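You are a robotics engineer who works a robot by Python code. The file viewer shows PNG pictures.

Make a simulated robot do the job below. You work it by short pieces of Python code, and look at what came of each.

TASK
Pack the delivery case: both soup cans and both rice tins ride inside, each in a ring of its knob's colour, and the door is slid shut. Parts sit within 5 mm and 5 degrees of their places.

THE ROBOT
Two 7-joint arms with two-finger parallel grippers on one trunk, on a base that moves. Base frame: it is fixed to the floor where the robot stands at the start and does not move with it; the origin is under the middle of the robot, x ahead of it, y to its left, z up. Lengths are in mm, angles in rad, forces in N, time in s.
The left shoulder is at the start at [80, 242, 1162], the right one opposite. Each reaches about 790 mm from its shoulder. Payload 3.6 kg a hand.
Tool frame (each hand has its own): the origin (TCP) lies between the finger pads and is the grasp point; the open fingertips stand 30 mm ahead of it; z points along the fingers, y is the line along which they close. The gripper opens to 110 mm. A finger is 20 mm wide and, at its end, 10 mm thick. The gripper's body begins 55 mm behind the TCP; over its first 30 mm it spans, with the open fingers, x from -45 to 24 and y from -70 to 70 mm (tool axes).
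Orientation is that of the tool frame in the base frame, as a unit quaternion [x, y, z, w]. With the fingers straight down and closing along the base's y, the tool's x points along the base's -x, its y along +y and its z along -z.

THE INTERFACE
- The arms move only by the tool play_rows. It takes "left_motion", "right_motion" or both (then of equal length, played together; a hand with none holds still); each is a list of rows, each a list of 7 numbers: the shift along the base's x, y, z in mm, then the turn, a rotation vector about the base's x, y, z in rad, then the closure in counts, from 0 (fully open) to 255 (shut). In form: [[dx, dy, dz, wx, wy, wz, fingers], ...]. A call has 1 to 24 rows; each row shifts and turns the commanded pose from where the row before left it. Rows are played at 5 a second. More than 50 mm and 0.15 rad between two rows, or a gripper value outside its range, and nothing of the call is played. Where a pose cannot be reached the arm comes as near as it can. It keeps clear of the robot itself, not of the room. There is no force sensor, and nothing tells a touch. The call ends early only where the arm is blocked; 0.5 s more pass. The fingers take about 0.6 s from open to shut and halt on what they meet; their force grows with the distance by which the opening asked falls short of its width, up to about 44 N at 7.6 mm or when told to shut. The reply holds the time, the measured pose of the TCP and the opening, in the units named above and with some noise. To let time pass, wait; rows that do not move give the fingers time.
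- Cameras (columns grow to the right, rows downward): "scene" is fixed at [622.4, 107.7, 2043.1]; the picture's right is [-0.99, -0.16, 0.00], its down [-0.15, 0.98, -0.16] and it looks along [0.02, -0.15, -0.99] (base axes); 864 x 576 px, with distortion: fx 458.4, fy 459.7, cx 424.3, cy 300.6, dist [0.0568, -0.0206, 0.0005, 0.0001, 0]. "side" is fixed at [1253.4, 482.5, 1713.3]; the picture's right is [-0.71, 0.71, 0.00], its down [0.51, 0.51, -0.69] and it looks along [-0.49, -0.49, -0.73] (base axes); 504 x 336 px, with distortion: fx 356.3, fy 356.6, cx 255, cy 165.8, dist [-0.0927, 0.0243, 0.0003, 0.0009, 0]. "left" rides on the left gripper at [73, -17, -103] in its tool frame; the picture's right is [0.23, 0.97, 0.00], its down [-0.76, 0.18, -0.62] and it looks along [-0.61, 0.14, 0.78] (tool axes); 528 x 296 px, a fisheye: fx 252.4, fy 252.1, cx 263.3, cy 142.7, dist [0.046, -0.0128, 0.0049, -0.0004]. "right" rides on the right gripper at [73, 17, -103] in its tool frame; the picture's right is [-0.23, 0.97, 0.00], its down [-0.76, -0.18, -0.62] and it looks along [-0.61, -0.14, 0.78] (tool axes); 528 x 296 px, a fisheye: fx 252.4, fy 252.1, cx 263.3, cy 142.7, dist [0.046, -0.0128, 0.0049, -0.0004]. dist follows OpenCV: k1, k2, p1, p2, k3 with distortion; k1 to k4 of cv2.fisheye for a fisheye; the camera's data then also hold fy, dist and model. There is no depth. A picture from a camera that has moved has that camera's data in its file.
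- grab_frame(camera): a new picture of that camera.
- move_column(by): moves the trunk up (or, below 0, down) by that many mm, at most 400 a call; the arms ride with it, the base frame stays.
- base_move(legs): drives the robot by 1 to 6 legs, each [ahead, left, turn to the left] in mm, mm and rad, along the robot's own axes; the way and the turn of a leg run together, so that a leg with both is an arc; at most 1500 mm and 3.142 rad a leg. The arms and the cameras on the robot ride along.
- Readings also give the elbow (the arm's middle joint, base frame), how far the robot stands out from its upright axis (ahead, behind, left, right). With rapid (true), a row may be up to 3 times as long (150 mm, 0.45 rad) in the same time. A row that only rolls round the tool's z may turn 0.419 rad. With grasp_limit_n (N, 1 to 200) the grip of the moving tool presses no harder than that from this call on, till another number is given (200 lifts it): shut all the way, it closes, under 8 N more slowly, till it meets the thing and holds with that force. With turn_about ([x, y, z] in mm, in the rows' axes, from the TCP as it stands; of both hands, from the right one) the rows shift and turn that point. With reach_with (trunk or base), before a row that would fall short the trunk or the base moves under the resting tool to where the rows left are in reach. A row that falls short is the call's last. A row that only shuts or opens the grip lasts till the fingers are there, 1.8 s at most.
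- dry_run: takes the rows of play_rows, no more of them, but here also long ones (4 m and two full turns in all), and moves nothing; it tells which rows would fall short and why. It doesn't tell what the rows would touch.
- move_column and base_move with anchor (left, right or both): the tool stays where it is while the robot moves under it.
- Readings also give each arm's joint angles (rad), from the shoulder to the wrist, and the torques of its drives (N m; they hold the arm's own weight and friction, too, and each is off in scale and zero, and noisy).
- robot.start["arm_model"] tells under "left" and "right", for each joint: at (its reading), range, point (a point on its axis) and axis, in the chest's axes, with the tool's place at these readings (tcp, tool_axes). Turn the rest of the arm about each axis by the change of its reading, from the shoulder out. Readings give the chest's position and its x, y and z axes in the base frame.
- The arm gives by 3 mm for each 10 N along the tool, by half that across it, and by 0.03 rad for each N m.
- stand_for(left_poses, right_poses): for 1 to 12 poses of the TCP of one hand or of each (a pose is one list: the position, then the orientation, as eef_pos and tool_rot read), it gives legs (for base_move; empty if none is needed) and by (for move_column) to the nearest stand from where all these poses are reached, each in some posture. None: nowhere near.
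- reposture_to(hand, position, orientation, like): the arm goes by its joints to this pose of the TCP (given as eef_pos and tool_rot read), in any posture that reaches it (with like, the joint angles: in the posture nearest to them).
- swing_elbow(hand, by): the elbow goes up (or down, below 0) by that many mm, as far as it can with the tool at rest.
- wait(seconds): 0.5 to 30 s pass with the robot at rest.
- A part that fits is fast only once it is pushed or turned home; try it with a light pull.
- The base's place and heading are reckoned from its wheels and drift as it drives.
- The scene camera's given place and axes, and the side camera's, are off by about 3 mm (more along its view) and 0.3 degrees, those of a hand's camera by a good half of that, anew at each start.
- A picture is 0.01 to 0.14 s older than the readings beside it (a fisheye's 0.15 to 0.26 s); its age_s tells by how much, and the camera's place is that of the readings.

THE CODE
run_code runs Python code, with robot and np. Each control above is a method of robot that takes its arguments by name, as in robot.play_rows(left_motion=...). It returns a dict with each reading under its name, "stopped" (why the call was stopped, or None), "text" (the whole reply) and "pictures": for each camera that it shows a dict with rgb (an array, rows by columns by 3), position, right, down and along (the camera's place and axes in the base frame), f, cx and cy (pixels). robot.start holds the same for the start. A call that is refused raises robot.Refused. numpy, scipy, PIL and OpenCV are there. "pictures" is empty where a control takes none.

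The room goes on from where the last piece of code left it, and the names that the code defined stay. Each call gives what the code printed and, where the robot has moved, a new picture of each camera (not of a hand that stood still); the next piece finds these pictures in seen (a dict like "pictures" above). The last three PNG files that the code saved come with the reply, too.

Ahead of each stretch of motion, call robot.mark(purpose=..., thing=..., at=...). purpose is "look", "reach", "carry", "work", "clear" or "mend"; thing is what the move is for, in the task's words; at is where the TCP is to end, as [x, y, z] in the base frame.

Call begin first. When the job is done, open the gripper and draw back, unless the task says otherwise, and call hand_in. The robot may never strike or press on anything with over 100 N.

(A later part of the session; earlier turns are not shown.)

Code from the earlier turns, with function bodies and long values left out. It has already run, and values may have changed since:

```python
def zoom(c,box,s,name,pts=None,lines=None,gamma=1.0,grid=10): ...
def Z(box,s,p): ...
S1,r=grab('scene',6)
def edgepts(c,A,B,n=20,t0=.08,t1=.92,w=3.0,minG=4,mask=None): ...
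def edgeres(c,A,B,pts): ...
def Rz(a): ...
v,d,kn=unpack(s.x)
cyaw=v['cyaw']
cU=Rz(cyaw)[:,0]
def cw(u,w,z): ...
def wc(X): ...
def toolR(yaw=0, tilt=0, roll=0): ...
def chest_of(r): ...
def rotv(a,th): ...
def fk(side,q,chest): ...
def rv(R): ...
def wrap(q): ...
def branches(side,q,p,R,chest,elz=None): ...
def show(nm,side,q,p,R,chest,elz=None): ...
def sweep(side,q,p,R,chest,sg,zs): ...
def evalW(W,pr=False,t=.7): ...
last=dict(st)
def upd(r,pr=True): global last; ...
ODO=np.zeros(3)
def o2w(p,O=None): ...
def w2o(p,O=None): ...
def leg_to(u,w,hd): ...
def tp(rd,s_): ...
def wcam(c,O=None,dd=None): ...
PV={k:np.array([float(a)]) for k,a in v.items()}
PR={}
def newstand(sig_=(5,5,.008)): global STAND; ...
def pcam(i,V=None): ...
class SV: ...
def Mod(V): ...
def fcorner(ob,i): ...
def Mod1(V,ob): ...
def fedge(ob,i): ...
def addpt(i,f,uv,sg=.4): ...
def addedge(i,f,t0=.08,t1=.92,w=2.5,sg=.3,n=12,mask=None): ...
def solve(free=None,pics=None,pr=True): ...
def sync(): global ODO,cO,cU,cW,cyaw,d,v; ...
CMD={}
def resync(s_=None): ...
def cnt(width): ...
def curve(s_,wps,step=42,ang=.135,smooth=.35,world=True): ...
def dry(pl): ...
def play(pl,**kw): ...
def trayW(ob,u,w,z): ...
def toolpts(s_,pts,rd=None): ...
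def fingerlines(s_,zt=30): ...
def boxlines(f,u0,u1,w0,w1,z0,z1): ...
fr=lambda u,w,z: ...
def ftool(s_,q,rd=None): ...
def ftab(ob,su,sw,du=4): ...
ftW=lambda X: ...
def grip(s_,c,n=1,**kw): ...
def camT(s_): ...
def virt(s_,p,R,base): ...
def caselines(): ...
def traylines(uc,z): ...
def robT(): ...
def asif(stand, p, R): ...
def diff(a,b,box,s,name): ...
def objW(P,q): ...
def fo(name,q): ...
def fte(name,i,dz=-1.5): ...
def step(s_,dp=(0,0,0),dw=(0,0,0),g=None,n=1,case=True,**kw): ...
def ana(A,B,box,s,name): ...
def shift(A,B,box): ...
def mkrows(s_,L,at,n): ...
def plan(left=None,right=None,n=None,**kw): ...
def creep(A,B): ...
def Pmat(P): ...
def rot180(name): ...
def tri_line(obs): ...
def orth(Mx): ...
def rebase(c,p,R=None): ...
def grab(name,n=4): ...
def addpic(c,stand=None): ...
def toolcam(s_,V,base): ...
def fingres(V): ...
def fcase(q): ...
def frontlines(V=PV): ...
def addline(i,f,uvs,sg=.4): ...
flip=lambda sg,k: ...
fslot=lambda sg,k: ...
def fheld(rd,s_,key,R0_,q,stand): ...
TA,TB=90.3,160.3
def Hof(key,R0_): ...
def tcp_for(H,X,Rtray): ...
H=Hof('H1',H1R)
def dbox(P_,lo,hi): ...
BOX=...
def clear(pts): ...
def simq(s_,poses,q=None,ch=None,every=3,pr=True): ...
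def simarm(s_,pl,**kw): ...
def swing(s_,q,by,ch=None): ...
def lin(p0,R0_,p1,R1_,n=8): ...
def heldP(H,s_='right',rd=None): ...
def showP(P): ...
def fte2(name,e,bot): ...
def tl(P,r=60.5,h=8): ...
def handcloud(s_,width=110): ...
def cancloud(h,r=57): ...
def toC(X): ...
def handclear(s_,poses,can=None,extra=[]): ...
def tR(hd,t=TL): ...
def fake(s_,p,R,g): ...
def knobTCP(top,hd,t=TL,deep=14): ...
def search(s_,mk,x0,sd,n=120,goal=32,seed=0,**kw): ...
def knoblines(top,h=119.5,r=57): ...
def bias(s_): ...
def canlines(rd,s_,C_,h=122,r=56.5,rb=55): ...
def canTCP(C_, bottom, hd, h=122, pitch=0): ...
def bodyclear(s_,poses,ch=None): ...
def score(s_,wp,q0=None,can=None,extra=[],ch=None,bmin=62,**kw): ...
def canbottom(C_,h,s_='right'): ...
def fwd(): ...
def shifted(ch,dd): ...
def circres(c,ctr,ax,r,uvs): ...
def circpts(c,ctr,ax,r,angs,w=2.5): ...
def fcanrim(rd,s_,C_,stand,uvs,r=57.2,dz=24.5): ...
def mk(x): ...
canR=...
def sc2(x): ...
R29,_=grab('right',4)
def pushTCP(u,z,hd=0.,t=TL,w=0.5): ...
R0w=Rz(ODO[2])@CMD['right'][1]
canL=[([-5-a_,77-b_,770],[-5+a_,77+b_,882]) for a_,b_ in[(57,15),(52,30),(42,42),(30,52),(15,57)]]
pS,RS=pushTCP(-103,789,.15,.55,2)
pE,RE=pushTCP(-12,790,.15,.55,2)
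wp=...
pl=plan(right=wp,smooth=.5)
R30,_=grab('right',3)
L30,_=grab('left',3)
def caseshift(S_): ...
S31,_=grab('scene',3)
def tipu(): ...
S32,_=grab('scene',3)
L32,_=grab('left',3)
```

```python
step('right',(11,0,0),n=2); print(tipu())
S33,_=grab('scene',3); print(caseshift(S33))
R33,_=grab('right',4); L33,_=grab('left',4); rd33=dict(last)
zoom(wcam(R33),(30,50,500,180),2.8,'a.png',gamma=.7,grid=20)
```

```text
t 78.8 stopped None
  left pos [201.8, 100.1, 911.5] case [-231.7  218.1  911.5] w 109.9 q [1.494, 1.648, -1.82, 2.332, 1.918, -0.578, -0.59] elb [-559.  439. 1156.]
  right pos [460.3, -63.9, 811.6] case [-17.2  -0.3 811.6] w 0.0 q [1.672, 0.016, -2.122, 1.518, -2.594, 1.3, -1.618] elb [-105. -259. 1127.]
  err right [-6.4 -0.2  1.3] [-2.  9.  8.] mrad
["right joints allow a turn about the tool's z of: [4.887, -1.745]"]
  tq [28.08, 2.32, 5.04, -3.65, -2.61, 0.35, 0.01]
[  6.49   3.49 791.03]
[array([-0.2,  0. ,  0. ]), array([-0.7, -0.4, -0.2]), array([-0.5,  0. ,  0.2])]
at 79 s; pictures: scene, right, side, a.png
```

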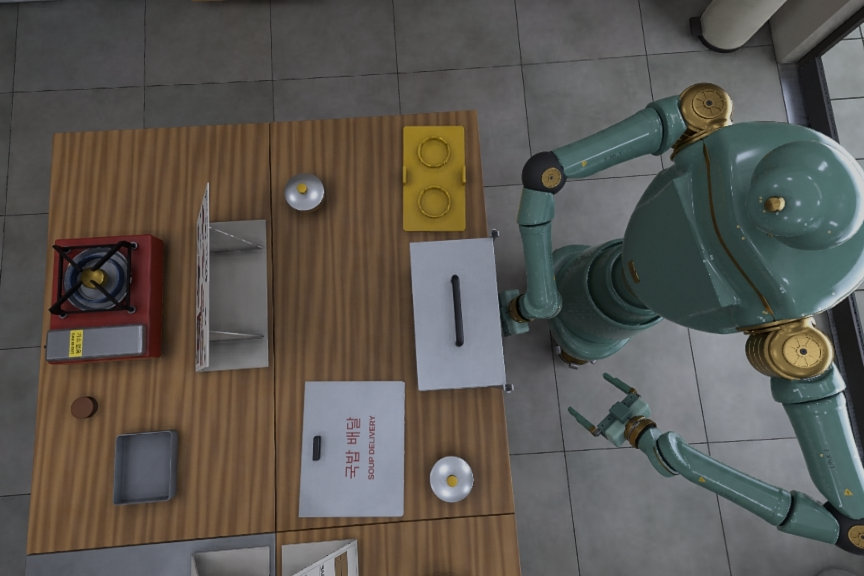

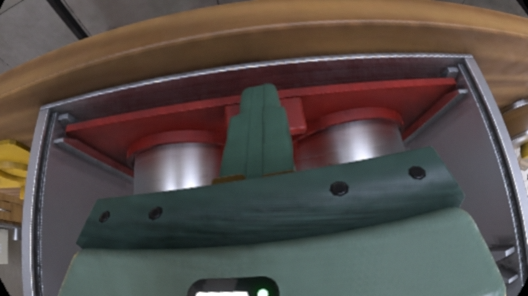

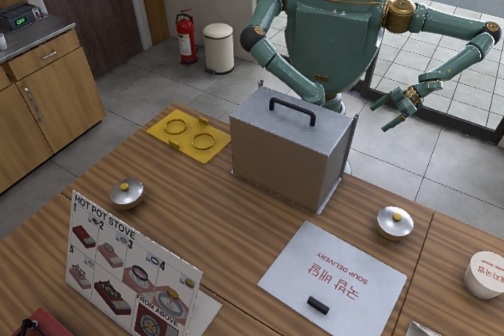

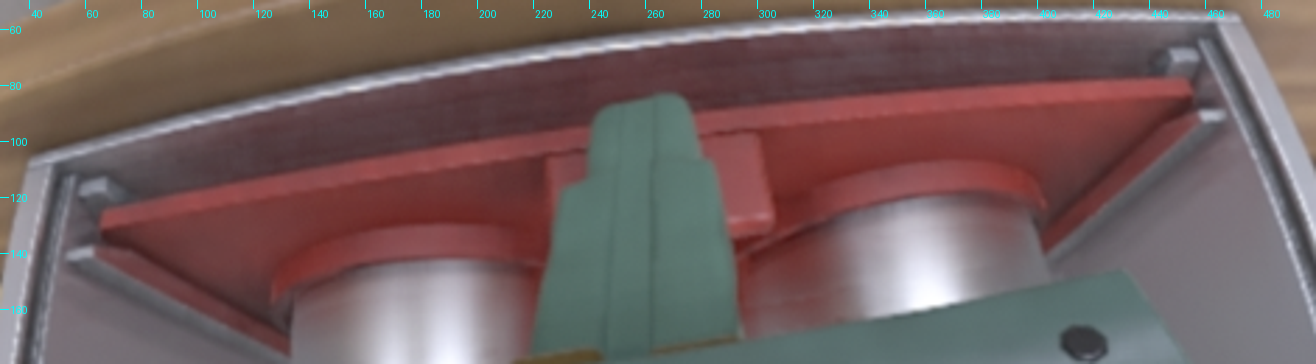

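```python
step('right',(3.5,0,0),n=1); print(tipu())
S34,_=grab('scene',3); print(caseshift(S34))
L34,_=grab('left',4)
print('tray/can shift',shift(L33,L34,(300,76,345,96)),shift(L33,L34,(314,146,340,166)),'case',shift(L33,L34,(345,55,372,100)))
```

```text
t 79.3 stopped None
  left pos [201.8, 99.5, 911.0] case [-231.9  217.5  911. ] w 109.9 q [1.494, 1.648, -1.82, 2.332, 1.918, -0.578, -0.59] elb [-559.  439. 1156.]
  right pos [460.5, -63.8, 811.7] case [-17.   -0.3 811.7] w 0.0 q [1.67, 0.016, -2.121, 1.511, -2.585, 1.295, -1.625] elb [-105. -259. 1127.]
  err right [-9.6 -0.8  1.4] [-1. 16.  6.] mrad
!! clock: 79.3
left_eef_pos: [201.8, 99.5, 911.0]
left_tool_rot: [0.301, 0.87, -0.126, 0.37]
left_grip_width: 109.9
left_joint angles: [1.494, 1.648, -1.82, 2.332, 1.918, -0.578, -0.59]
left_joint torques: [6.65, 3.43, 6.86, 1.71, 0.04, 0.71, 0.04]
left_elbow: [-167.5, 241.2, 1156.0]
right_eef_pos: [460.5, -63.8, 811.7]
right_tool_rot: [-0.184, 0.947, 0.053, 0.259]
right_grip_width: 0.0
right_joint angles: [1.67, 0.016, -2.121, 1.511, -2.585, 1.295, -1.625]
right_joint torques: [29.41, 2.76, 4.94, -5.62, -3.71, 0.07, -0.06]
right_elbow: [434.0, -335.8, 1127.0]
right joints allow a turn about the tool's z of: [4.887, -1.745]
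trunk travel left (down, up): [-280.0, 483.0]
robot x, y, heading: [-8.3, -298.1, 0.431]
stands out: [550.0, 322.0, 622.0, 307.0]
chest position: [42.3, -274.5, 1167.0]
chest axes: [[0.8963, 0.4115, -0.1653], [-0.4173, 0.9088, -0.0004], [0.1501, 0.0693, 0.9862]]
  tq [29.41, 2.76, 4.94, -5.62, -3.71, 0.07, -0.06]
[  6.58   3.56 790.99]
[array([-0.4, -0.1,  0. ]), array([-0.7, -0.4, -0.2]), array([-0.9, -0.4, -0.2])]
tray/can shift [0.73 0.05 0.97] [ 0.36 -0.05  1.  ] case [ 0.02 -0.06  1.  ]
at 79 s; pictures: scene, side
```

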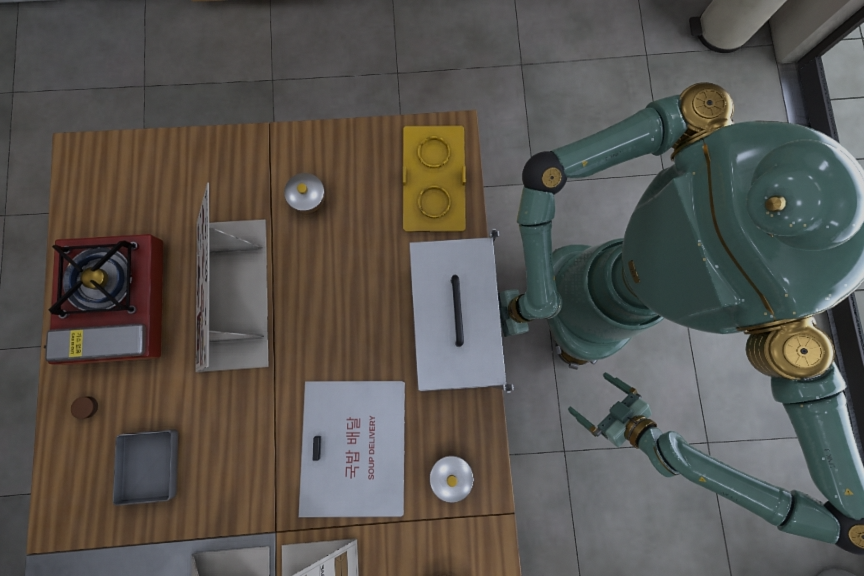

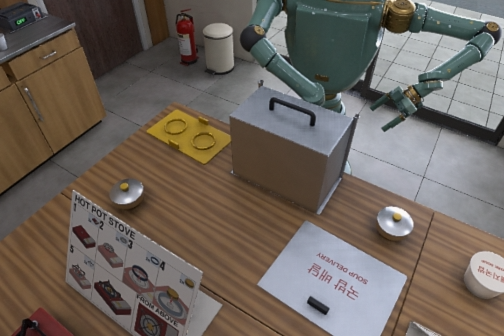

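```python
Ry=toolR(v['yyaw']-np.pi/2); gy=trayW('yel',-86.4,0,795.3); print(wc(gy))
pc=o2w(CMD['right'][0])
def mk(x): return [(pc-45*cU+[0,0,6],None,255),(cw(*x[0:3]),tR(x[3],x[4]),cnt(15)),(cw(*x[5:8]),tR(x[8],x[9]),cnt(30)),(gy+[0,0,60],Ry,cnt(30))]
xa=search('right',mk,[-115,-150,840,-.6,.3,-90,-310,855,-1.2,.1],[15,25,10,.15,.1,25,25,8,.2,.1],n=150,goal=30,smooth=.5,bmin=70)
pl=plan(right=mk(xa),smooth=.5); print(dry(pl)); q1=simarm('right',pl,every=4); print(handclear('right',pl['right'][1]),bodyclear('right',pl['right'][1]))
```

```text
[  23.52 -428.79  795.3 ]
[-121.0, -172.31, 834.97, -0.62, 0.33, -107.51, -310.0, 847.83, -1.05, 0.11] {'L': np.float64(14.9), 'mm': np.float64(0.22), 'cl': np.float64(71.0), 'hc': np.float64(45.0), 'em': np.float64(0.0), 'q': array([ 1.7 ,  1.15, -1.91,  1.64, -2.02,  1.43, -1.22]), 'body': np.float64(142.0)}
18 rows: every row is in reach
3 [ 1.71  0.09 -2.13  1.78 -2.64  1.51 -1.38] 0 tcp [-71. -47. 821.] elb [ -98. -283. 1141.] clear [119. 114.  79. 110.]
7 [ 1.72  0.38 -2.09  2.08 -2.58  1.7  -1.06] 0 tcp [-116. -159.  834.] elb [ -94. -372. 1143.] clear [184. 179.  97. 112.]
11 [ 1.72  0.99 -2.03  2.22 -2.4   1.54 -1.05] 0 tcp [-106. -304.  847.] elb [-168. -547. 1148.] clear [348. 359. 109.  97.]
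15 [ 1.71  1.16 -1.93  1.77 -2.09  1.43 -1.19] 0 tcp [   0. -408.  854.] elb [-203. -582. 1151.] clear [374. 405. 183. 171.]
17 [ 1.7   1.15 -1.91  1.64 -2.02  1.43 -1.22] 0 tcp [  24. -429.  855.] elb [-200. -580. 1150.] clear [373. 402. 208. 196.]
worst clearance 62.0 joint margin 0.22
[[ 82.  88.  84.  79.  82.  75.  75.  71.  60.  45.  59.  73.  89.  74.  95. 124. 141. 149.]] [213. 191. 174. 163. 155. 148. 144. 142. 145. 156. 170. 190. 229. 267. 304. 336. 357. 367.]
at 79 s; pictures: scene, side
```

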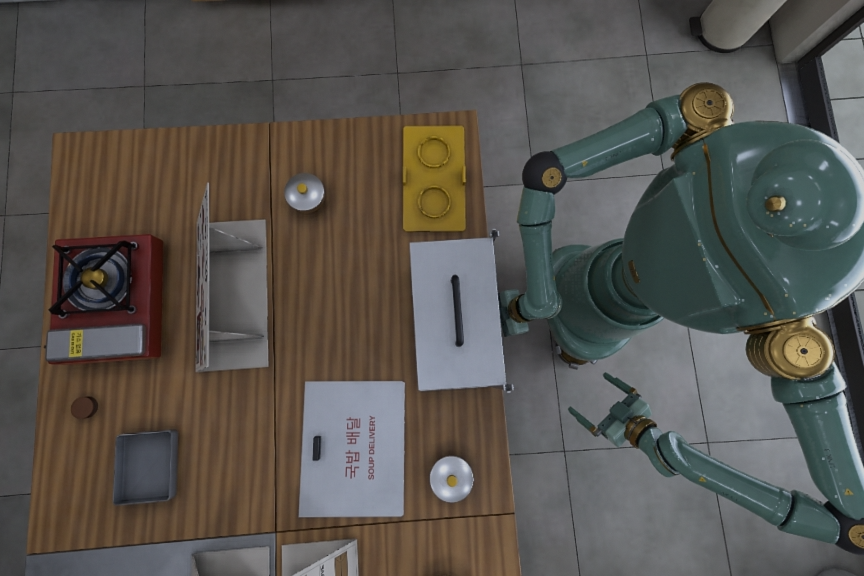

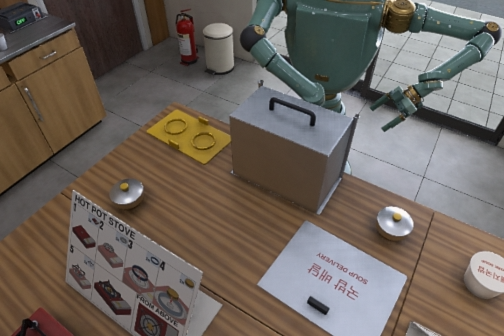

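```python
robot.mark(purpose='reach',thing='yellow tray',at=[float(x) for x in w2o(gy)])
r=play(pl); print(last['right_joint torques'])
R35,_=grab('right',4); L35,_=grab('left',4); S35,_=grab('scene',3); rd35=dict(last)
Py=np.array([v['yx'],v['yy'],763.8,0,0,v['yyaw']])
zoom(wcam(R35),(180,0,500,180),4,'a.png',lines=fingerlines('right')+tl(Py,45,9),gamma=.9,grid=20)
zoom(wcam(L35),(190,40,380,175),6,'b.png',gamma=.7)
print('tray stays',shift(L34,L35,(300,76,345,96)),shift(L34,L35,(314,146,340,166)))
```

```text
t 83.4 stopped None
  left pos [201.8, 99.0, 910.0] case [-232.  217.  910.] w 109.9 q [1.491, 1.642, -1.824, 2.328, 1.916, -0.572, -0.593] elb [-557.  440. 1155.]
  right pos [597.6, -471.3, 855.6] case [  24.  -428.2  855.6] w 30.1 q [1.681, 1.157, -1.873, 1.651, -2.044, 1.449, -1.22] elb [-200. -583. 1149.]
  err right [0.3 0.6 0.3] [-3. -3.  1.] mrad
["right joints allow a turn about the tool's z of: [4.363, -1.745]"]
[16.14, 0.35, 6.2, -0.2, -0.08, -0.02, 0.05]
tray stays [-1.07  0.3   0.93] [-0.09  0.23  0.99]
at 83 s; pictures: scene, right, side, a.png, b.png
```

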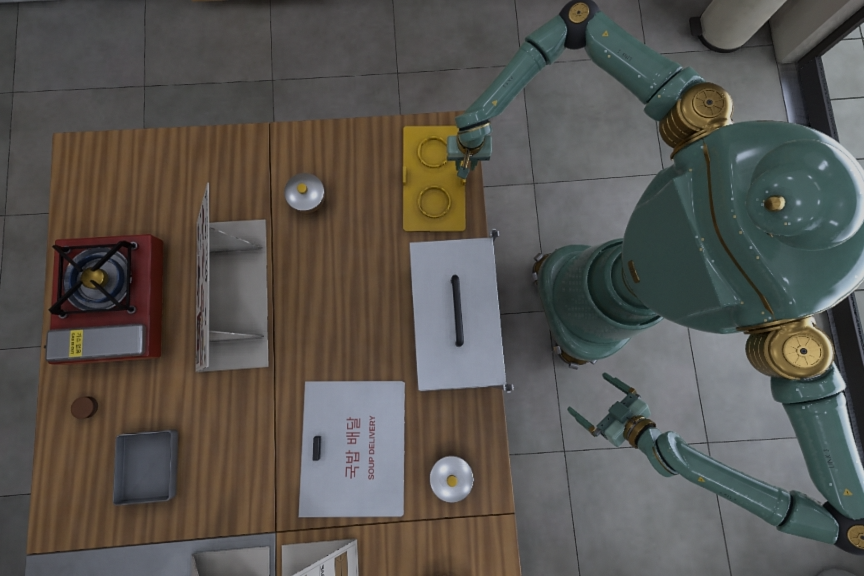

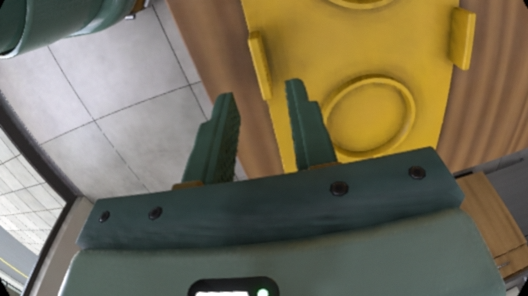

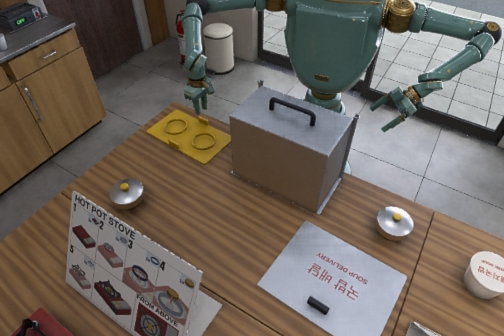

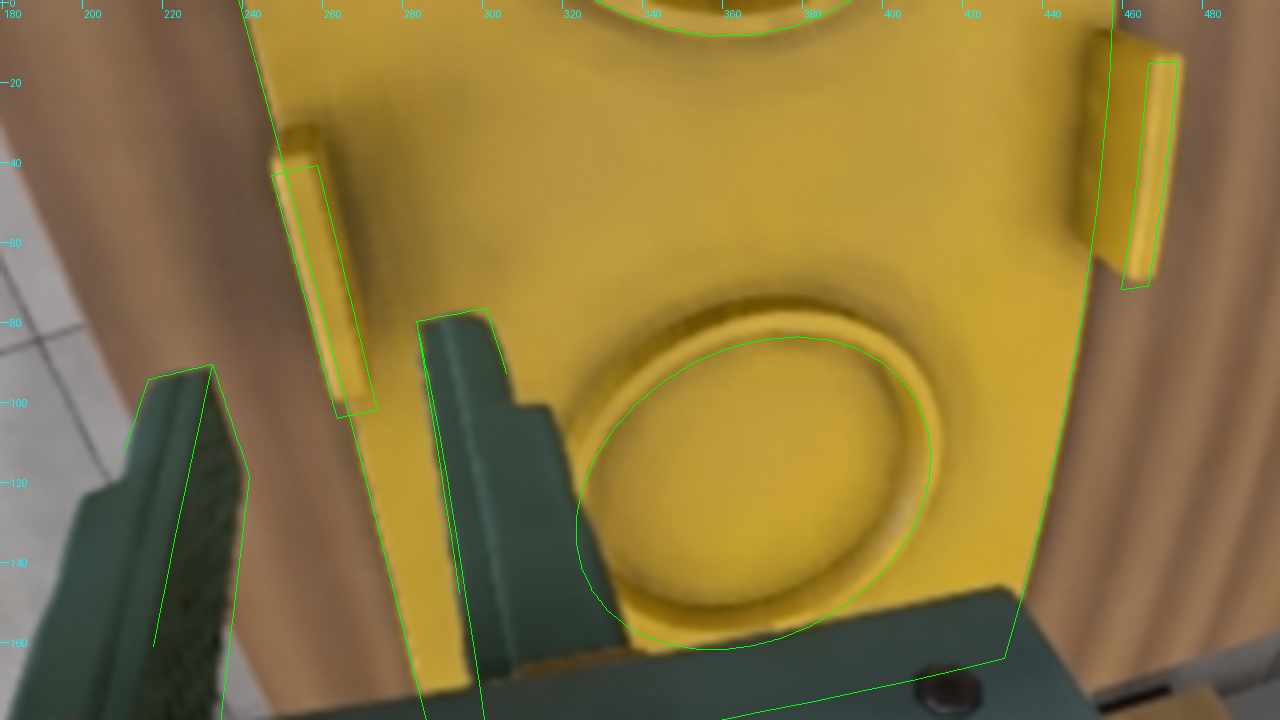

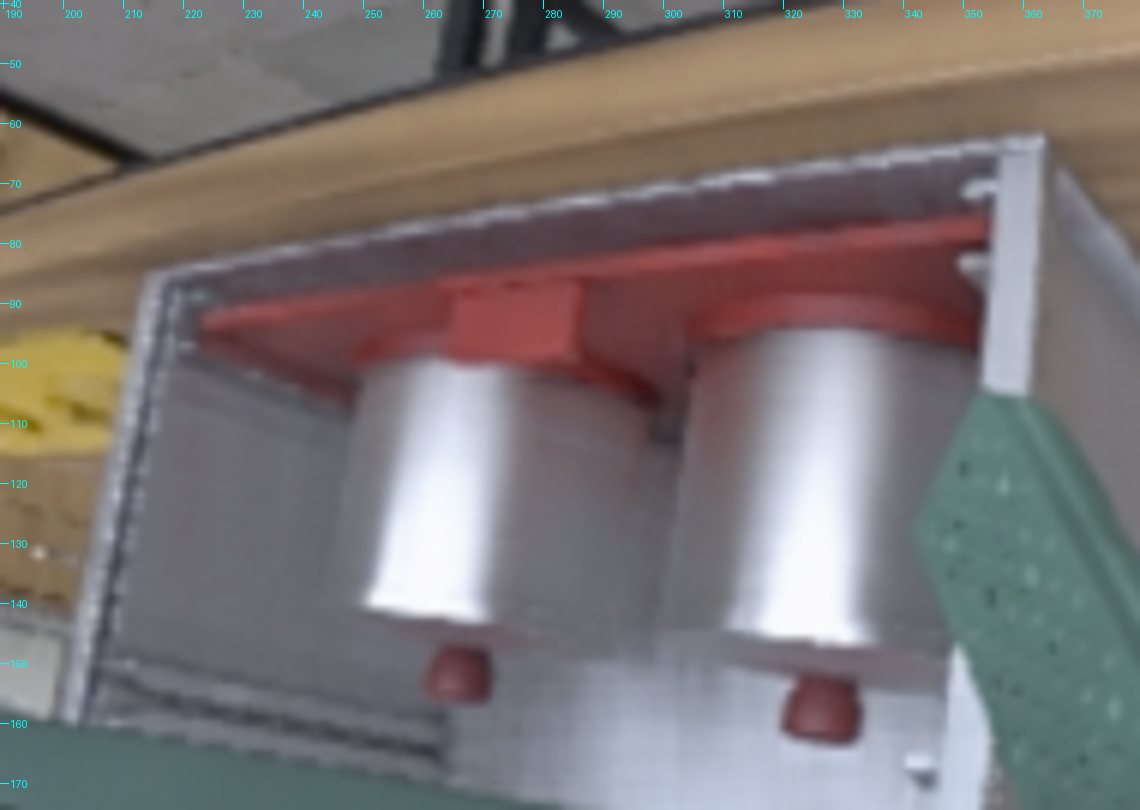

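```python
i29=addpic(R29); i35=addpic(R35); b=(0,110); b2=(320,60)
addline(i29,flip(-1,'lipi'),[Z(b,7,p) for p in[(132,200),(126,500),(134,780)]],.8)
addline(i29,flip(1,'lipi'),[Z(b2,8,p) for p in[(617,10),(722,330),(815,680)]],.8)
addline(i29,flip(1,'lipo'),[Z(b2,8,p) for p in[(752,10),(868,330),(950,680)]],.8)
PV['zupR']=np.array([921.]); PV['wtip']=np.array([152.]); PR['wtip']=(np.array([152.]),np.array([2.])); PV['utip']=np.array([4.]); PR['utip']=(np.array([4.]),np.array([2.])); PV['mh']=np.array([10.])
addline(i29,fslot(-1,'zupR'),[Z(b,7,p) for p in[(330,569),(600,573),(860,578)]],.6)
for uv,sg in(((532,455),-1),((597,713),1)): addpt(i29,fcase((lambda sg:lambda g:[g['utip'],g['wtip'],g['zupR']+sg*g['mh']])(sg)),Z(b2,8,uv),1.)
for uv,sg in(((226,491),-1),((232,641),1)): addpt(i29,fcase((lambda sg:lambda g:[g['utip'],-g['wtip'],g['zupR']+sg*g['mh']])(sg)),Z(b,7,uv),1.)
for e,a_,b_ in[(0,.03,.38),(0,.6,.68),(2,.62,.95)]: print(addedge(i35,fedge('yel',e),a_,b_,w=3),end=' ')
b=(180,0)
addpt(i35,ftab('yel',-1,1),Z(b,4,(293,156)),.7); addpt(i35,ftab('yel',-1,-1),Z(b,4,(353,398)),.7); addpt(i35,ftab('yel',1,1),Z(b,4,(1167,54)),.7); addpt(i35,ftab('yel',1,-1),Z(b,4,(1139,280)),.7)
PV['tabh'][0]=26
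_=solve(free=['odo4','pn%d'%i29,'pn%d'%i35,'zupR','wtip','utip','mh','tabh'],pics=[i29,i35])
Py=np.array([v['yx'],v['yy'],763.8,0,0,v['yyaw']])
zoom(pcam(i35),(180,0,500,180),4,'a.png',lines=fingerlines('right')+tl(Py,45,9),gamma=.9,grid=20)
```

```text
10 8 11 cost 15.8 n 92
odo4 [ 0.5549 -2.65   -0.0099] +- [0.6 0.6 0. ] | zupR [920.4] +- [0.6] | wtip [150.6] +- [0.8] | utip [3.7] +- [1.2] | mh [10.2] +- [0.4] | tabh [23.8] +- [0.7] |
at 83 s; pictures: a.png
```

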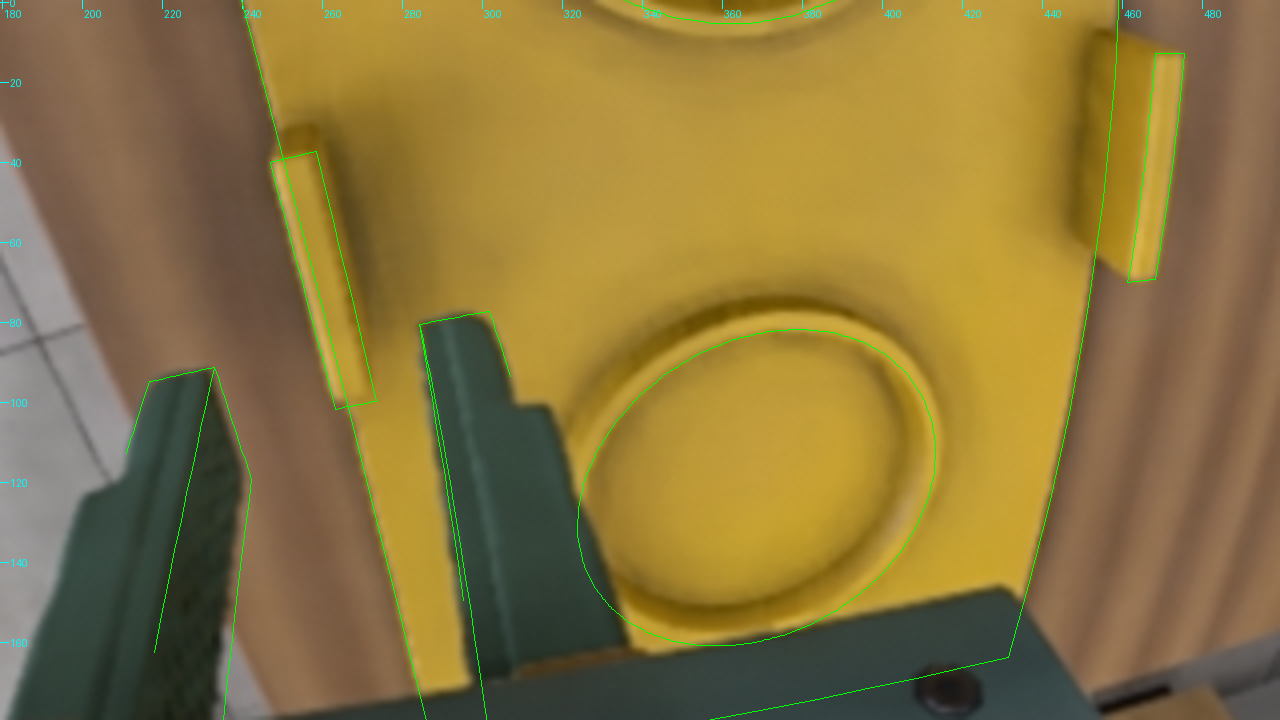

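```python
Ry=toolR(v['yyaw']-np.pi/2); gy=trayW('yel',-86.4,0,794.6)-bias('right')
pl=plan(right=[(gy+[0,0,20],Ry,cnt(26)),(gy,Ry,cnt(24))],n=4); r=play(pl); print(last['right_joint torques'])
grip('right',255,n=2); print(last['right_joint torques'])
R36,_=grab('right',3); rd36=dict(last)
robot.mark(purpose='carry',thing='yellow tray',at=[float(x) for x in w2o(cw(-100,0,955))])
pc=o2w(CMD['right'][0]); p_,R_=CMD['right']; rows=[];poses=[]
for dz in(2,4,6,8,6,4):
    p_=p_+[0,0,dz]; rows.append([0,0,float(dz),0,0,0,255.]); poses.append((p_,R_,255.))
r=play({'right':(rows,poses)}); print(last['right_joint torques'])
R37,_=grab('right',4); S37,_=grab('scene',3); D37,_=grab('side',3); rd37=dict(last)
print(shift(R36,R37,(390,90,450,150)),shift(R36,R37,(246,52,262,80)),shift(R36,R37,(490,25,526,100)))
ana(R36,R37,(170,0,528,190),3,'a.png')
```

```text
t 84.6 stopped None
  left pos [201.7, 99.0, 910.0] case [-232.1  214.4  910. ] w 109.9 q [1.491, 1.642, -1.824, 2.327, 1.916, -0.571, -0.593] elb [-557.  438. 1155.]
  right pos [595.4, -469.9, 795.8] case [  22.1 -429.   795.8] w 23.6 q [1.531, 1.093, -1.868, 1.56, -2.033, 1.288, -1.161] elb [-191. -571. 1123.]
  err right [-1.   0.1  1.5] [-3. -3.  1.] mrad
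["right joints allow a turn about the tool's z of: [4.363, -1.92]"]
[15.37, 0.73, 4.84, 0.07, 0.07, -0.16, 0.07]
t 85.4 stopped None
  left pos [201.6, 99.2, 910.0] case [-232.2  214.6  910. ] w 109.9 q [1.491, 1.642, -1.824, 2.327, 1.916, -0.572, -0.593] elb [-557.  438. 1155.]
  right pos [596.2, -469.4, 796.3] case [  23.  -428.7  796.3] w 7.6 q [1.529, 1.094, -1.866, 1.56, -2.032, 1.285, -1.161] elb [-191. -571. 1123.]
[14.22, 0.91, 4.33, -0.15, 0.04, 0.15, 0.02]
t 87.2 stopped None
  left pos [202.2, 98.9, 910.0] case [-231.7  214.2  910. ] w 109.9 q [1.491, 1.642, -1.824, 2.328, 1.916, -0.572, -0.593] elb [-557.  438. 1155.]
  right pos [595.7, -469.9, 823.3] case [  22.4 -429.1  823.3] w 7.6 q [1.592, 1.124, -1.861, 1.613, -2.046, 1.368, -1.18] elb [-195. -579. 1135.]
  err right [-0.7  0.1 -1. ] [-3. -0.  1.] mrad
["right joints allow a turn about the tool's z of: [4.363, -1.92]"]
[19.99, 0.42, 6.85, -0.48, -0.18, -0.13, -0.01]
[ 0.29 -0.13  0.99] [-0.19 -0.15  0.98] [ 0.36 -0.1   0.95]
at 87 s; pictures: scene, right, side, a.png
```

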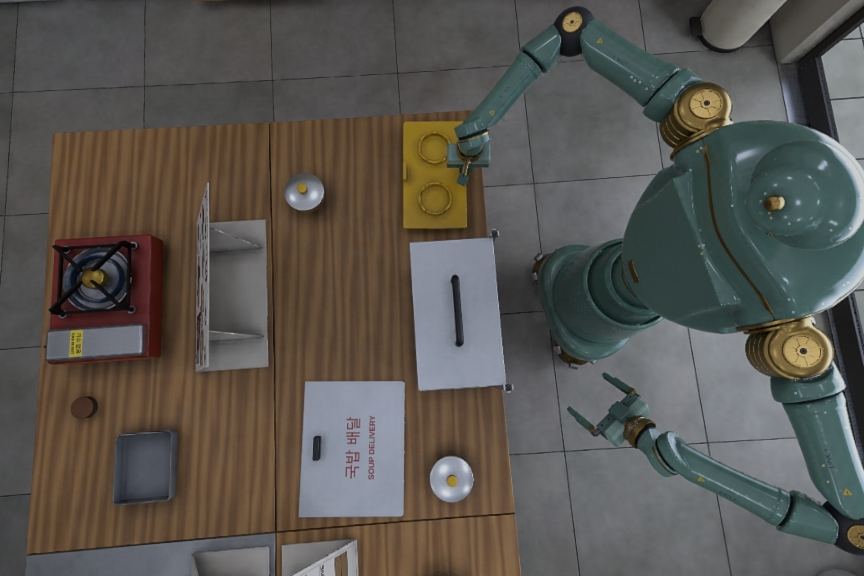

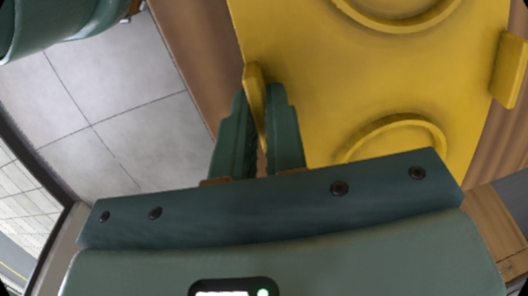

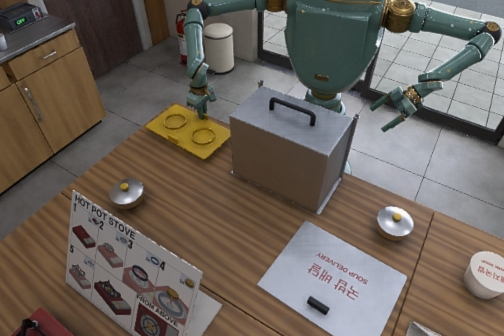

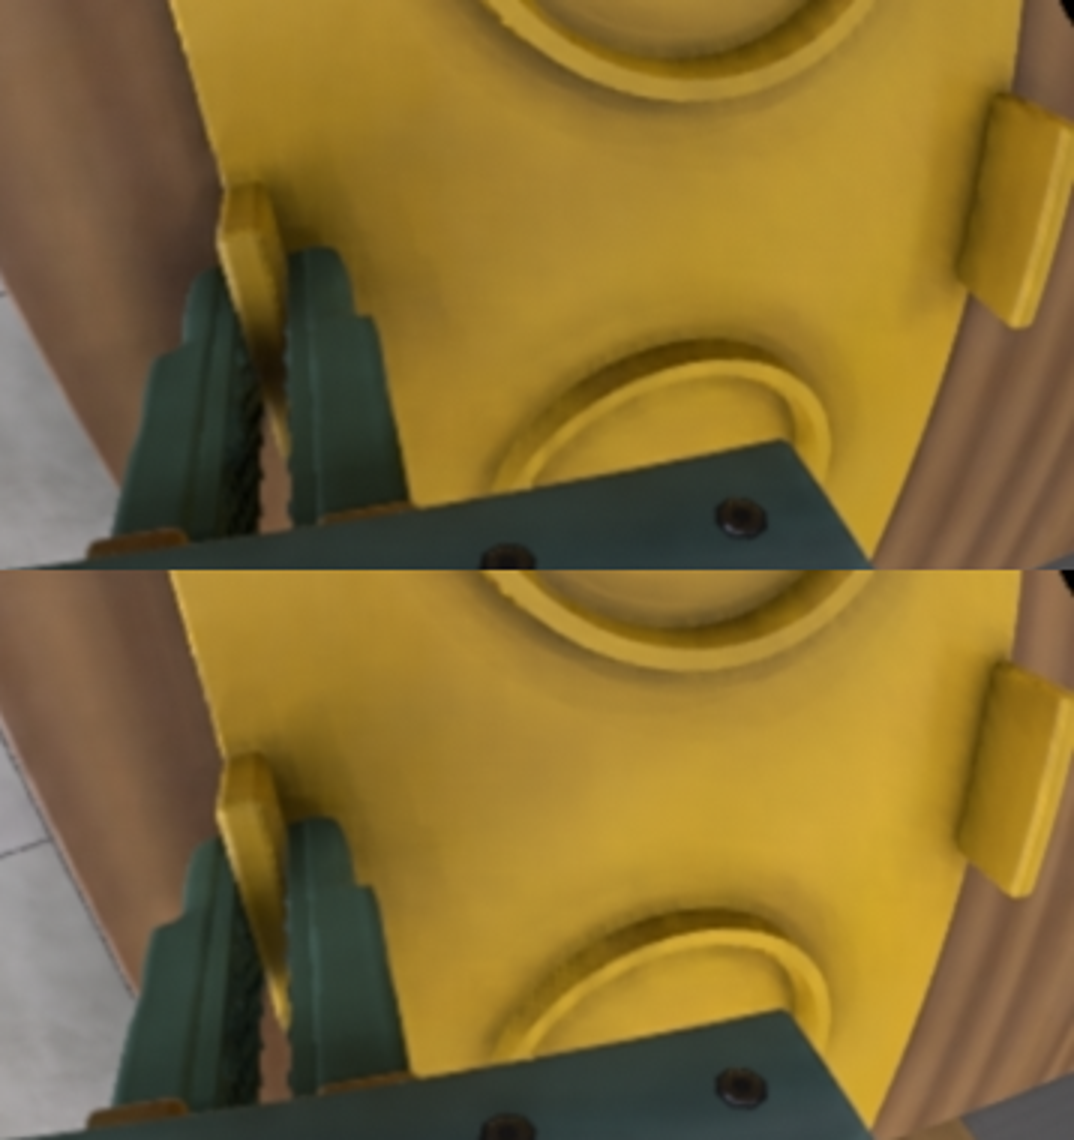

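```python
p,R=tp(rd36,'right'); Rw=Rz(ODO[2])@R
H2=(Rw.T@(Py[:3]-o2w(p)),Rw.T@Pmat(Py)); print(H2[0],H[0],rv(H2[1]@H[1].T)*1000)
H2=(np.array([H2[0][0],86.6,32.8]),orth(.5*H2[1]+.5*H[1]))
pI,RI=tcp_for(H2,cw(-117,0,922.5),Rz(cyaw)); print(wc(pI))
TCL=np.array([(a_,b_,c_) for a_ in(-TA,0,TA) for b_ in np.linspace(-TB,TB,17) for c_ in(-4,)]+[(a_,b_,-4) for a_ in np.linspace(-TA,TA,9) for b_ in(-TB,TB)])
def trayclear(poses,H_):
    out=[]
    for x in poses:
        Rw=Rz(ODO[2])@x[1]; P_=toC(o2w(x[0])+(TCL@H_[1].T+H_[0])@Rw.T); out.append(min(dbox(P_,*b).min() for b in BOX+[([-8,-177,755],[191,177,1028])]))
    return np.round(out)
Rmid=Rz(.12)@RI
pl=plan(right=[(cw(-170,-385,832),Rmid),(cw(-215,-290,845),Rmid),(cw(-212,-110,925),RI),(pI,RI)],step=30,smooth=.6)
print(dry(pl)); q1=simarm('right',pl,every=3); print(trayclear(pl['right'][1],H2),handclear('right',pl['right'][1]),bodyclear('right',pl['right'][1]))
_=simq('right',lin(pI,RI,pI+104*cU,RI,4),q=q1,every=2)
```

```text
[-0.08 86.86 32.74] [ 3.96 86.97 32.87] [-4.93  3.58  2.73]
[-203.77    0.09  954.84]
24 rows: right hand would fall short: row 12 (row 12: joint 4 at its end (1 is at the shoulder); short by 28.0 mm and 0.0 rad; another posture of the arm reaches the last pose; with reach_with the robot looks for a place from which the rows are in reach)
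2 [ 1.6   1.22 -1.88  1.84 -2.13  1.37 -1.08] 0 tcp [ -26. -418.  826.] elb [-218. -598. 1136.] clear [381. 423. 198. 186.]
5 [ 1.58  1.36 -1.93  2.18 -2.31  1.39 -0.93] 0 tcp [-110. -399.  830.] elb [-254. -621. 1139.] clear [391. 459. 200. 188.]
8 [ 1.54  1.33 -1.97  2.43 -2.5   1.46 -0.71] 0 tcp [-177. -358.  836.] elb [-249. -618. 1133.] clear [390. 453. 204. 192.]
11 [ 1.52  1.05 -1.93  2.51 -2.58  1.62 -0.41] 8 tcp [-209. -285.  851.] elb [-182. -564. 1116.] clear [356. 374. 180. 168.]
14 [ 1.55  0.73 -1.79  2.48 -2.49  1.78 -0.2 ] 0 tcp [-214. -207.  882.] elb [-124. -479. 1110.] clear [278. 273. 164. 156.]
17 [ 1.59  0.44 -1.66  2.32 -2.38  1.88 -0.1 ] 0 tcp [-212. -127.  916.] elb [ -96. -392. 1118.] clear [192. 187. 137. 163.]
20 [ 1.64  0.18 -1.59  2.06 -2.31  1.93 -0.11] 0 tcp [-207.  -46.  942.] elb [ -92. -311. 1132.] clear [130. 125. 115. 183.]
23 [ 1.66  0.05 -1.57  1.89 -2.28  1.94 -0.16] 0 tcp [-204.    0.  955.] elb [ -99. -270. 1141.] clear [112. 107. 111. 186.]
worst clearance 107.0 joint margin 0.0
[85. 80. 75. 68. 59. 47. 33. 13.  8. 21. 27. 30. 30. 29. 26. 24. 23. 22. 22. 20. 18. 16. 15. 15.] [[147. 143. 138. 131. 129. 135. 143. 152. 159. 165. 155. 146. 139. 134. 132. 129. 128. 128. 132. 138. 136. 134. 133. 133.]] [355. 339. 317. 292. 267. 244. 221. 196. 172. 147. 120.  96.  75.  63.  64.  65.  68.  74.  81.  87.  95. 101. 105. 107.]
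1 [ 1.69  0.1  -1.58  1.76 -2.24  1.91 -0.31] 0 tcp [-152.    0.  955.] elb [ -95. -284. 1147.] clear [122. 117. 107. 142.]
3 [ 1.7   0.11 -1.59  1.61 -2.21  1.88 -0.47] 0 tcp [-100.    0.  955.] elb [ -94. -289. 1153.] clear [128. 123.  97. 104.]
at 87 s; pictures: scene, side
```

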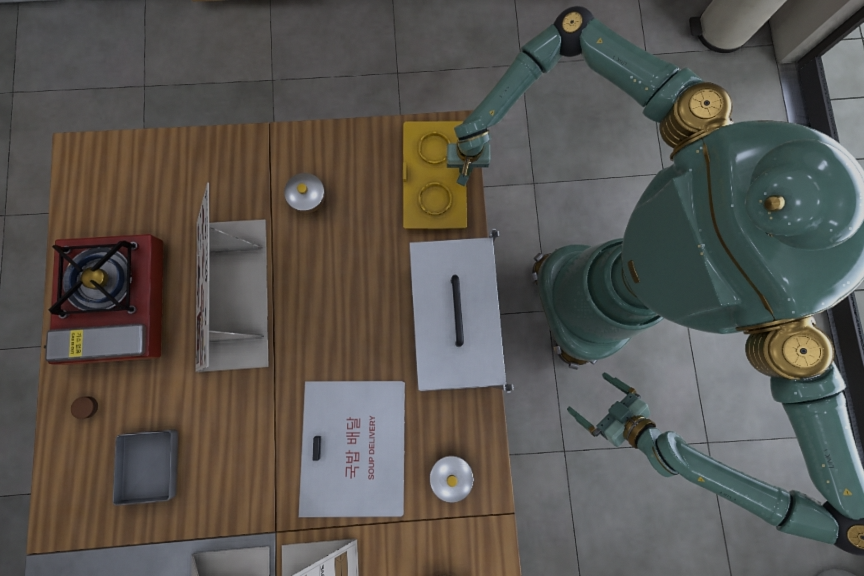

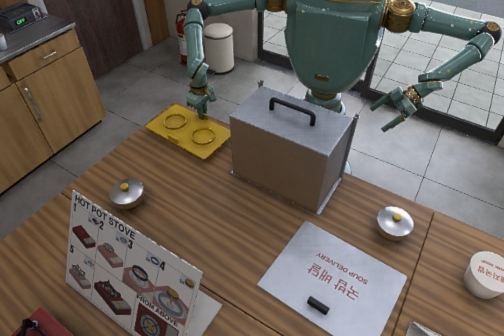

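```python
def mk(x): return [(cw(x[0],x[1],816),Rz(x[2])@RI),(cw(x[3],x[4],812),Rz(x[5])@RI),(cw(x[6],x[7],x[8]),Rz(x[9])@RI),(pI,RI)]
def J(x):
    L,at=curve('right',mk(x),smooth=.6); rows,poses=mkrows('right',L,at,int(L*1.3))
    q=np.array(last['right_joint angles']); ch=chest_of(last); m4=0
    sh=fk('right',q,ch)[2][1]
    dmin=min(np.linalg.norm(p_-190*R_[:,2]-sh) for p_,R_,g in poses)
    tc=trayclear(poses[:-4],H2).min(); bc=bodyclear('right',poses).min()
    return L+max(0,22-tc)+max(0,250-dmin)+max(0,70-bc),(round(L,1),tc,round(dmin),bc)
rs=np.random.RandomState(1); x0=np.array([-140,-385,.2,-205,-290,.2,-208,-160,850,.05]); sd=np.array([20,15,.08,8,25,.08,6,25,15,.04]); best,ob=J(x0)
for i in range(300):
    x=x0+sd*rs.randn(10)*(rs.rand(10)<.4); j,o=J(x)
    if j<best: best,ob,x0=j,o,x
print(x0,ob)
pl=plan(right=mk(x0),step=33,smooth=.6)
print(dry(pl)); q1=simarm('right',pl,every=4); print(trayclear(pl['right'][1],H2),bodyclear('right',pl['right'][1]))
```

```text
[ -40.39 -311.07    0.07  -55.53 -274.46   -0.04 -148.96 -109.53  894.85   -0.17] (np.float64(12.3), np.float64(0.0), 352, np.float64(107.0))
19 rows: every row is in reach
3 [ 1.58  1.05 -1.87  1.82 -2.16  1.38 -0.96] 0 tcp [ -18. -353.  819.] elb [-179. -563. 1127.] clear [356. 373. 132. 120.]
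7 [ 1.55  0.83 -1.84  2.   -2.3   1.49 -0.51] 0 tcp [ -73. -244.  828.] elb [-139. -509. 1114.] clear [308. 307.  49.  37.]
11 [ 1.6   0.55 -1.75  2.09 -2.32  1.69 -0.17] 0 tcp [-130. -143.  878.] elb [-102. -426. 1121.] clear [226. 221.  81.  73.]
15 [ 1.68  0.2  -1.65  1.99 -2.24  1.83 -0.08] 0 tcp [-183.  -42.  932.] elb [ -91. -315. 1143.] clear [138. 133. 111. 156.]
18 [ 1.72  0.05 -1.62  1.89 -2.2   1.86 -0.11] 0 tcp [-204.    0.  955.] elb [ -98. -269. 1157.] clear [121. 116. 119. 186.]
worst clearance 34.0 joint margin 0.42
[79. 61. 38.  9.  0.  0.  0.  0.  0.  0.  0.  0.  0.  0.  0.  0.  4. 13. 15.] [355. 338. 316. 290. 265. 242. 223. 206. 191. 174. 160. 150. 142. 134. 126. 119. 113. 109. 107.]
at 87 s; pictures: scene, side
```

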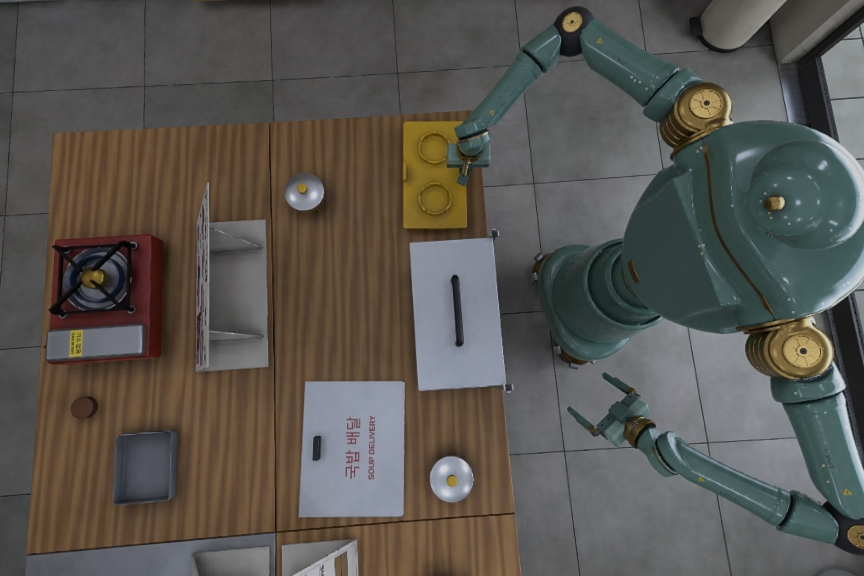

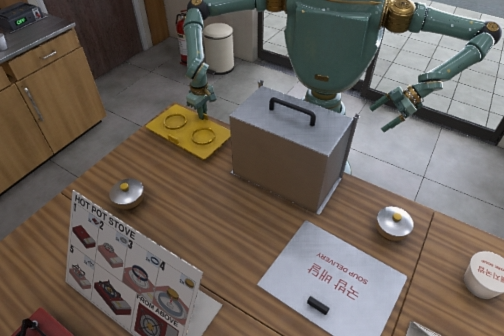

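```python
def J(x):
    L,at=curve('right',mk(x),smooth=.6); rows,poses=mkrows('right',L,at,int(L*1.6))
    q=np.array(last['right_joint angles']); ch=chest_of(last)
    sh=fk('right',q,ch)[2][1]
    dmin=min(np.linalg.norm(p_-190*R_[:,2]-sh) for p_,R_,g in poses)
    tcs=trayclear(poses[:-6],H2); tc=tcs.min(); bc=bodyclear('right',poses).min()
    return L+np.maximum(0,21-tcs).sum()+max(0,250-dmin)+max(0,70-bc)+(200 if tc<10 else 0),(round(L,1),tc,round(dmin),bc)
rs=np.random.RandomState(1); x0=np.array([-160,-400,.2,-205,-300,.15,-212,-160,850,.03]); best,ob=J(x0); print(ob)
for i in range(400):
    x=x0+sd*rs.randn(10)*(rs.rand(10)<.4)*(1-.8*i/400); j,o=J(x)
    if j<best: best,ob,x0=j,o,x
print(x0,ob)
pl=plan(right=mk(x0),step=34,smooth=.6)
print(dry(pl)); q1=simarm('right',pl,every=4); print(trayclear(pl['right'][1],H2),bodyclear('right',pl['right'][1]))
```

```text
(np.float64(15.0), np.float64(5.0), 260, np.float64(67.0))
[-150.56 -410.43    0.37 -188.9  -323.13    0.33 -214.71 -165.55  877.46    0.02] (np.float64(14.9), np.float64(21.0), 258, np.float64(68.0))
22 rows: every row is in reach
3 [ 1.59  1.31 -1.92  1.98 -2.2   1.34 -1.16] 0 tcp [ -65. -420.  820.] elb [-240. -613. 1138.] clear [388. 445. 205. 193.]
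7 [ 1.52  1.33 -2.01  2.36 -2.49  1.38 -0.97] 0 tcp [-167. -370.  814.] elb [-250. -618. 1130.] clear [390. 453. 206. 194.]
11 [ 1.49  0.91 -1.9   2.46 -2.58  1.64 -0.43] 0 tcp [-200. -253.  841.] elb [-157. -531. 1102.] clear [328. 331. 164. 152.]
15 [ 1.52  0.47 -1.69  2.32 -2.46  1.87 -0.12] 0 tcp [-212. -136.  892.] elb [-101. -402. 1098.] clear [198. 193. 135. 156.]
19 [ 1.62  0.12 -1.57  1.98 -2.33  1.96 -0.15] 0 tcp [-205.  -23.  944.] elb [ -96. -291. 1127.] clear [115. 110. 108. 182.]
21 [ 1.64  0.05 -1.55  1.89 -2.31  1.97 -0.17] 0 tcp [-204.    0.  955.] elb [-100. -270. 1135.] clear [108. 103. 108. 186.]
worst clearance 103.0 joint margin 0.06
[85. 83. 72. 56. 41. 16. 26. 33. 34. 31. 27. 22. 20. 21. 22. 22. 21. 19. 17. 16. 15. 15.] [355. 339. 318. 295. 259. 225. 194. 168. 146. 133. 110.  85.  70.  70.  67.  72.  79.  87.  95. 101. 105. 107.]
at 87 s; pictures: scene, side
```

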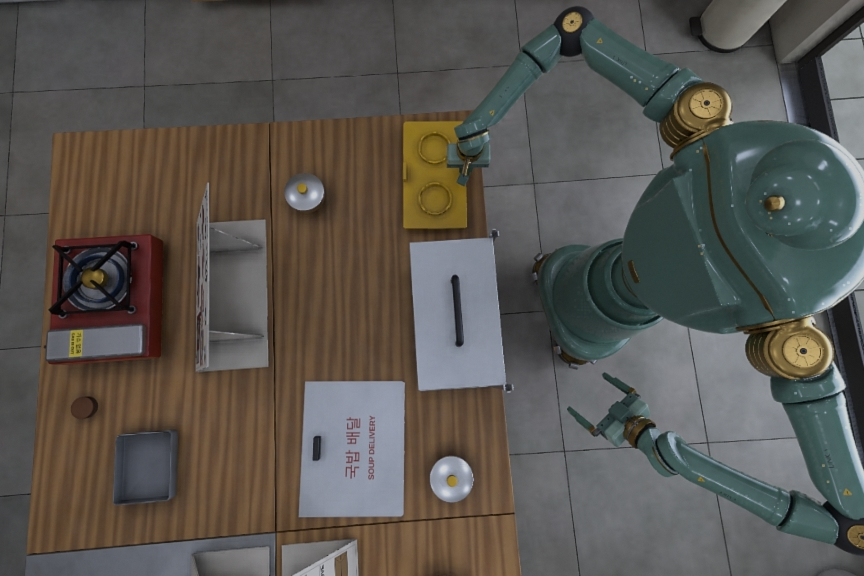

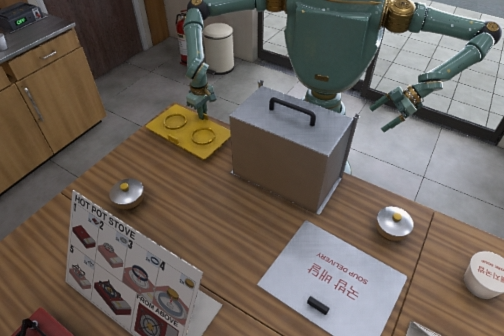

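```python
x0[1]=-420; pl=plan(right=mk(x0),step=32,smooth=.6); print(dry(pl),trayclear(pl['right'][1],H2).min())
r=play(pl); print(last['right_joint torques'])
R38,_=grab('right',4); L38,_=grab('left',5); S38,_=grab('scene',4); rd38=dict(last)
Pn=heldP(H2); showP(Pn); print(shift(R37,R38,(390,90,450,150)),shift(R37,R38,(246,52,262,80)))
def frontlines(V=PV):
    L=[fcase(lambda g:[[g['lipu'],sg*g[k],g['zfl']],[g['lipu'],sg*g[k],1026]])(V) for sg in(1,-1) for k in('lipo','lipi')]
    L.append(fcase(lambda g:[[g['lipu'],-177,g['zfl']],[g['lipu'],177,g['zfl']]])(V))
    for z in(777.1,920.4):
        for sg in(1,-1): L.append([cw(6,sg*150.5,z),cw(189,sg*150.5,z)])
    return L
zoom(wcam(R38),(200,0,528,240),3.6,'a.png',lines=tl(Pn,45,9)+frontlines(),gamma=.8,grid=20)
zoom(wcam(S38),(480,225,610,405),6,'b.png',lines=tl(Pn,45,9),gamma=.8)
zoom(wcam(L38),(140,120,380,195),5.5,'c.png',lines=tl(Pn,45,9)[:1]+frontlines(),gamma=.8)
```

```text
23 rows: every row is in reach 15.0
t 92.2 stopped None
  left pos [201.9, 99.3, 909.8] case [-231.9  214.7  909.8] w 109.9 q [1.496, 1.649, -1.817, 2.334, 1.92, -0.581, -0.586] elb [-559.  437. 1154.]
  right pos [277.5, -103.7, 951.5] case [-204.3   -0.2  951.5] w 7.6 q [1.669, 0.051, -1.573, 1.899, -2.267, 1.929, -0.152] elb [-101. -270. 1138.]
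  err right [-0.5 -0.4 -3.3] [1. 7. 5.] mrad
["right joints allow a turn about the tool's z of: [3.491, -2.967]"]
[19.56, -0.91, 7.34, -0.17, -0.31, 0.02, -0.01]
case [-117.8    0.3  918.6] roll,pitch,yaw mrad [3. 6. 5.]
[ 1.24 -0.66  0.9 ] [-0.92 -3.3   0.94]
at 92 s; pictures: scene, right, side, a.png, b.png, c.png
```

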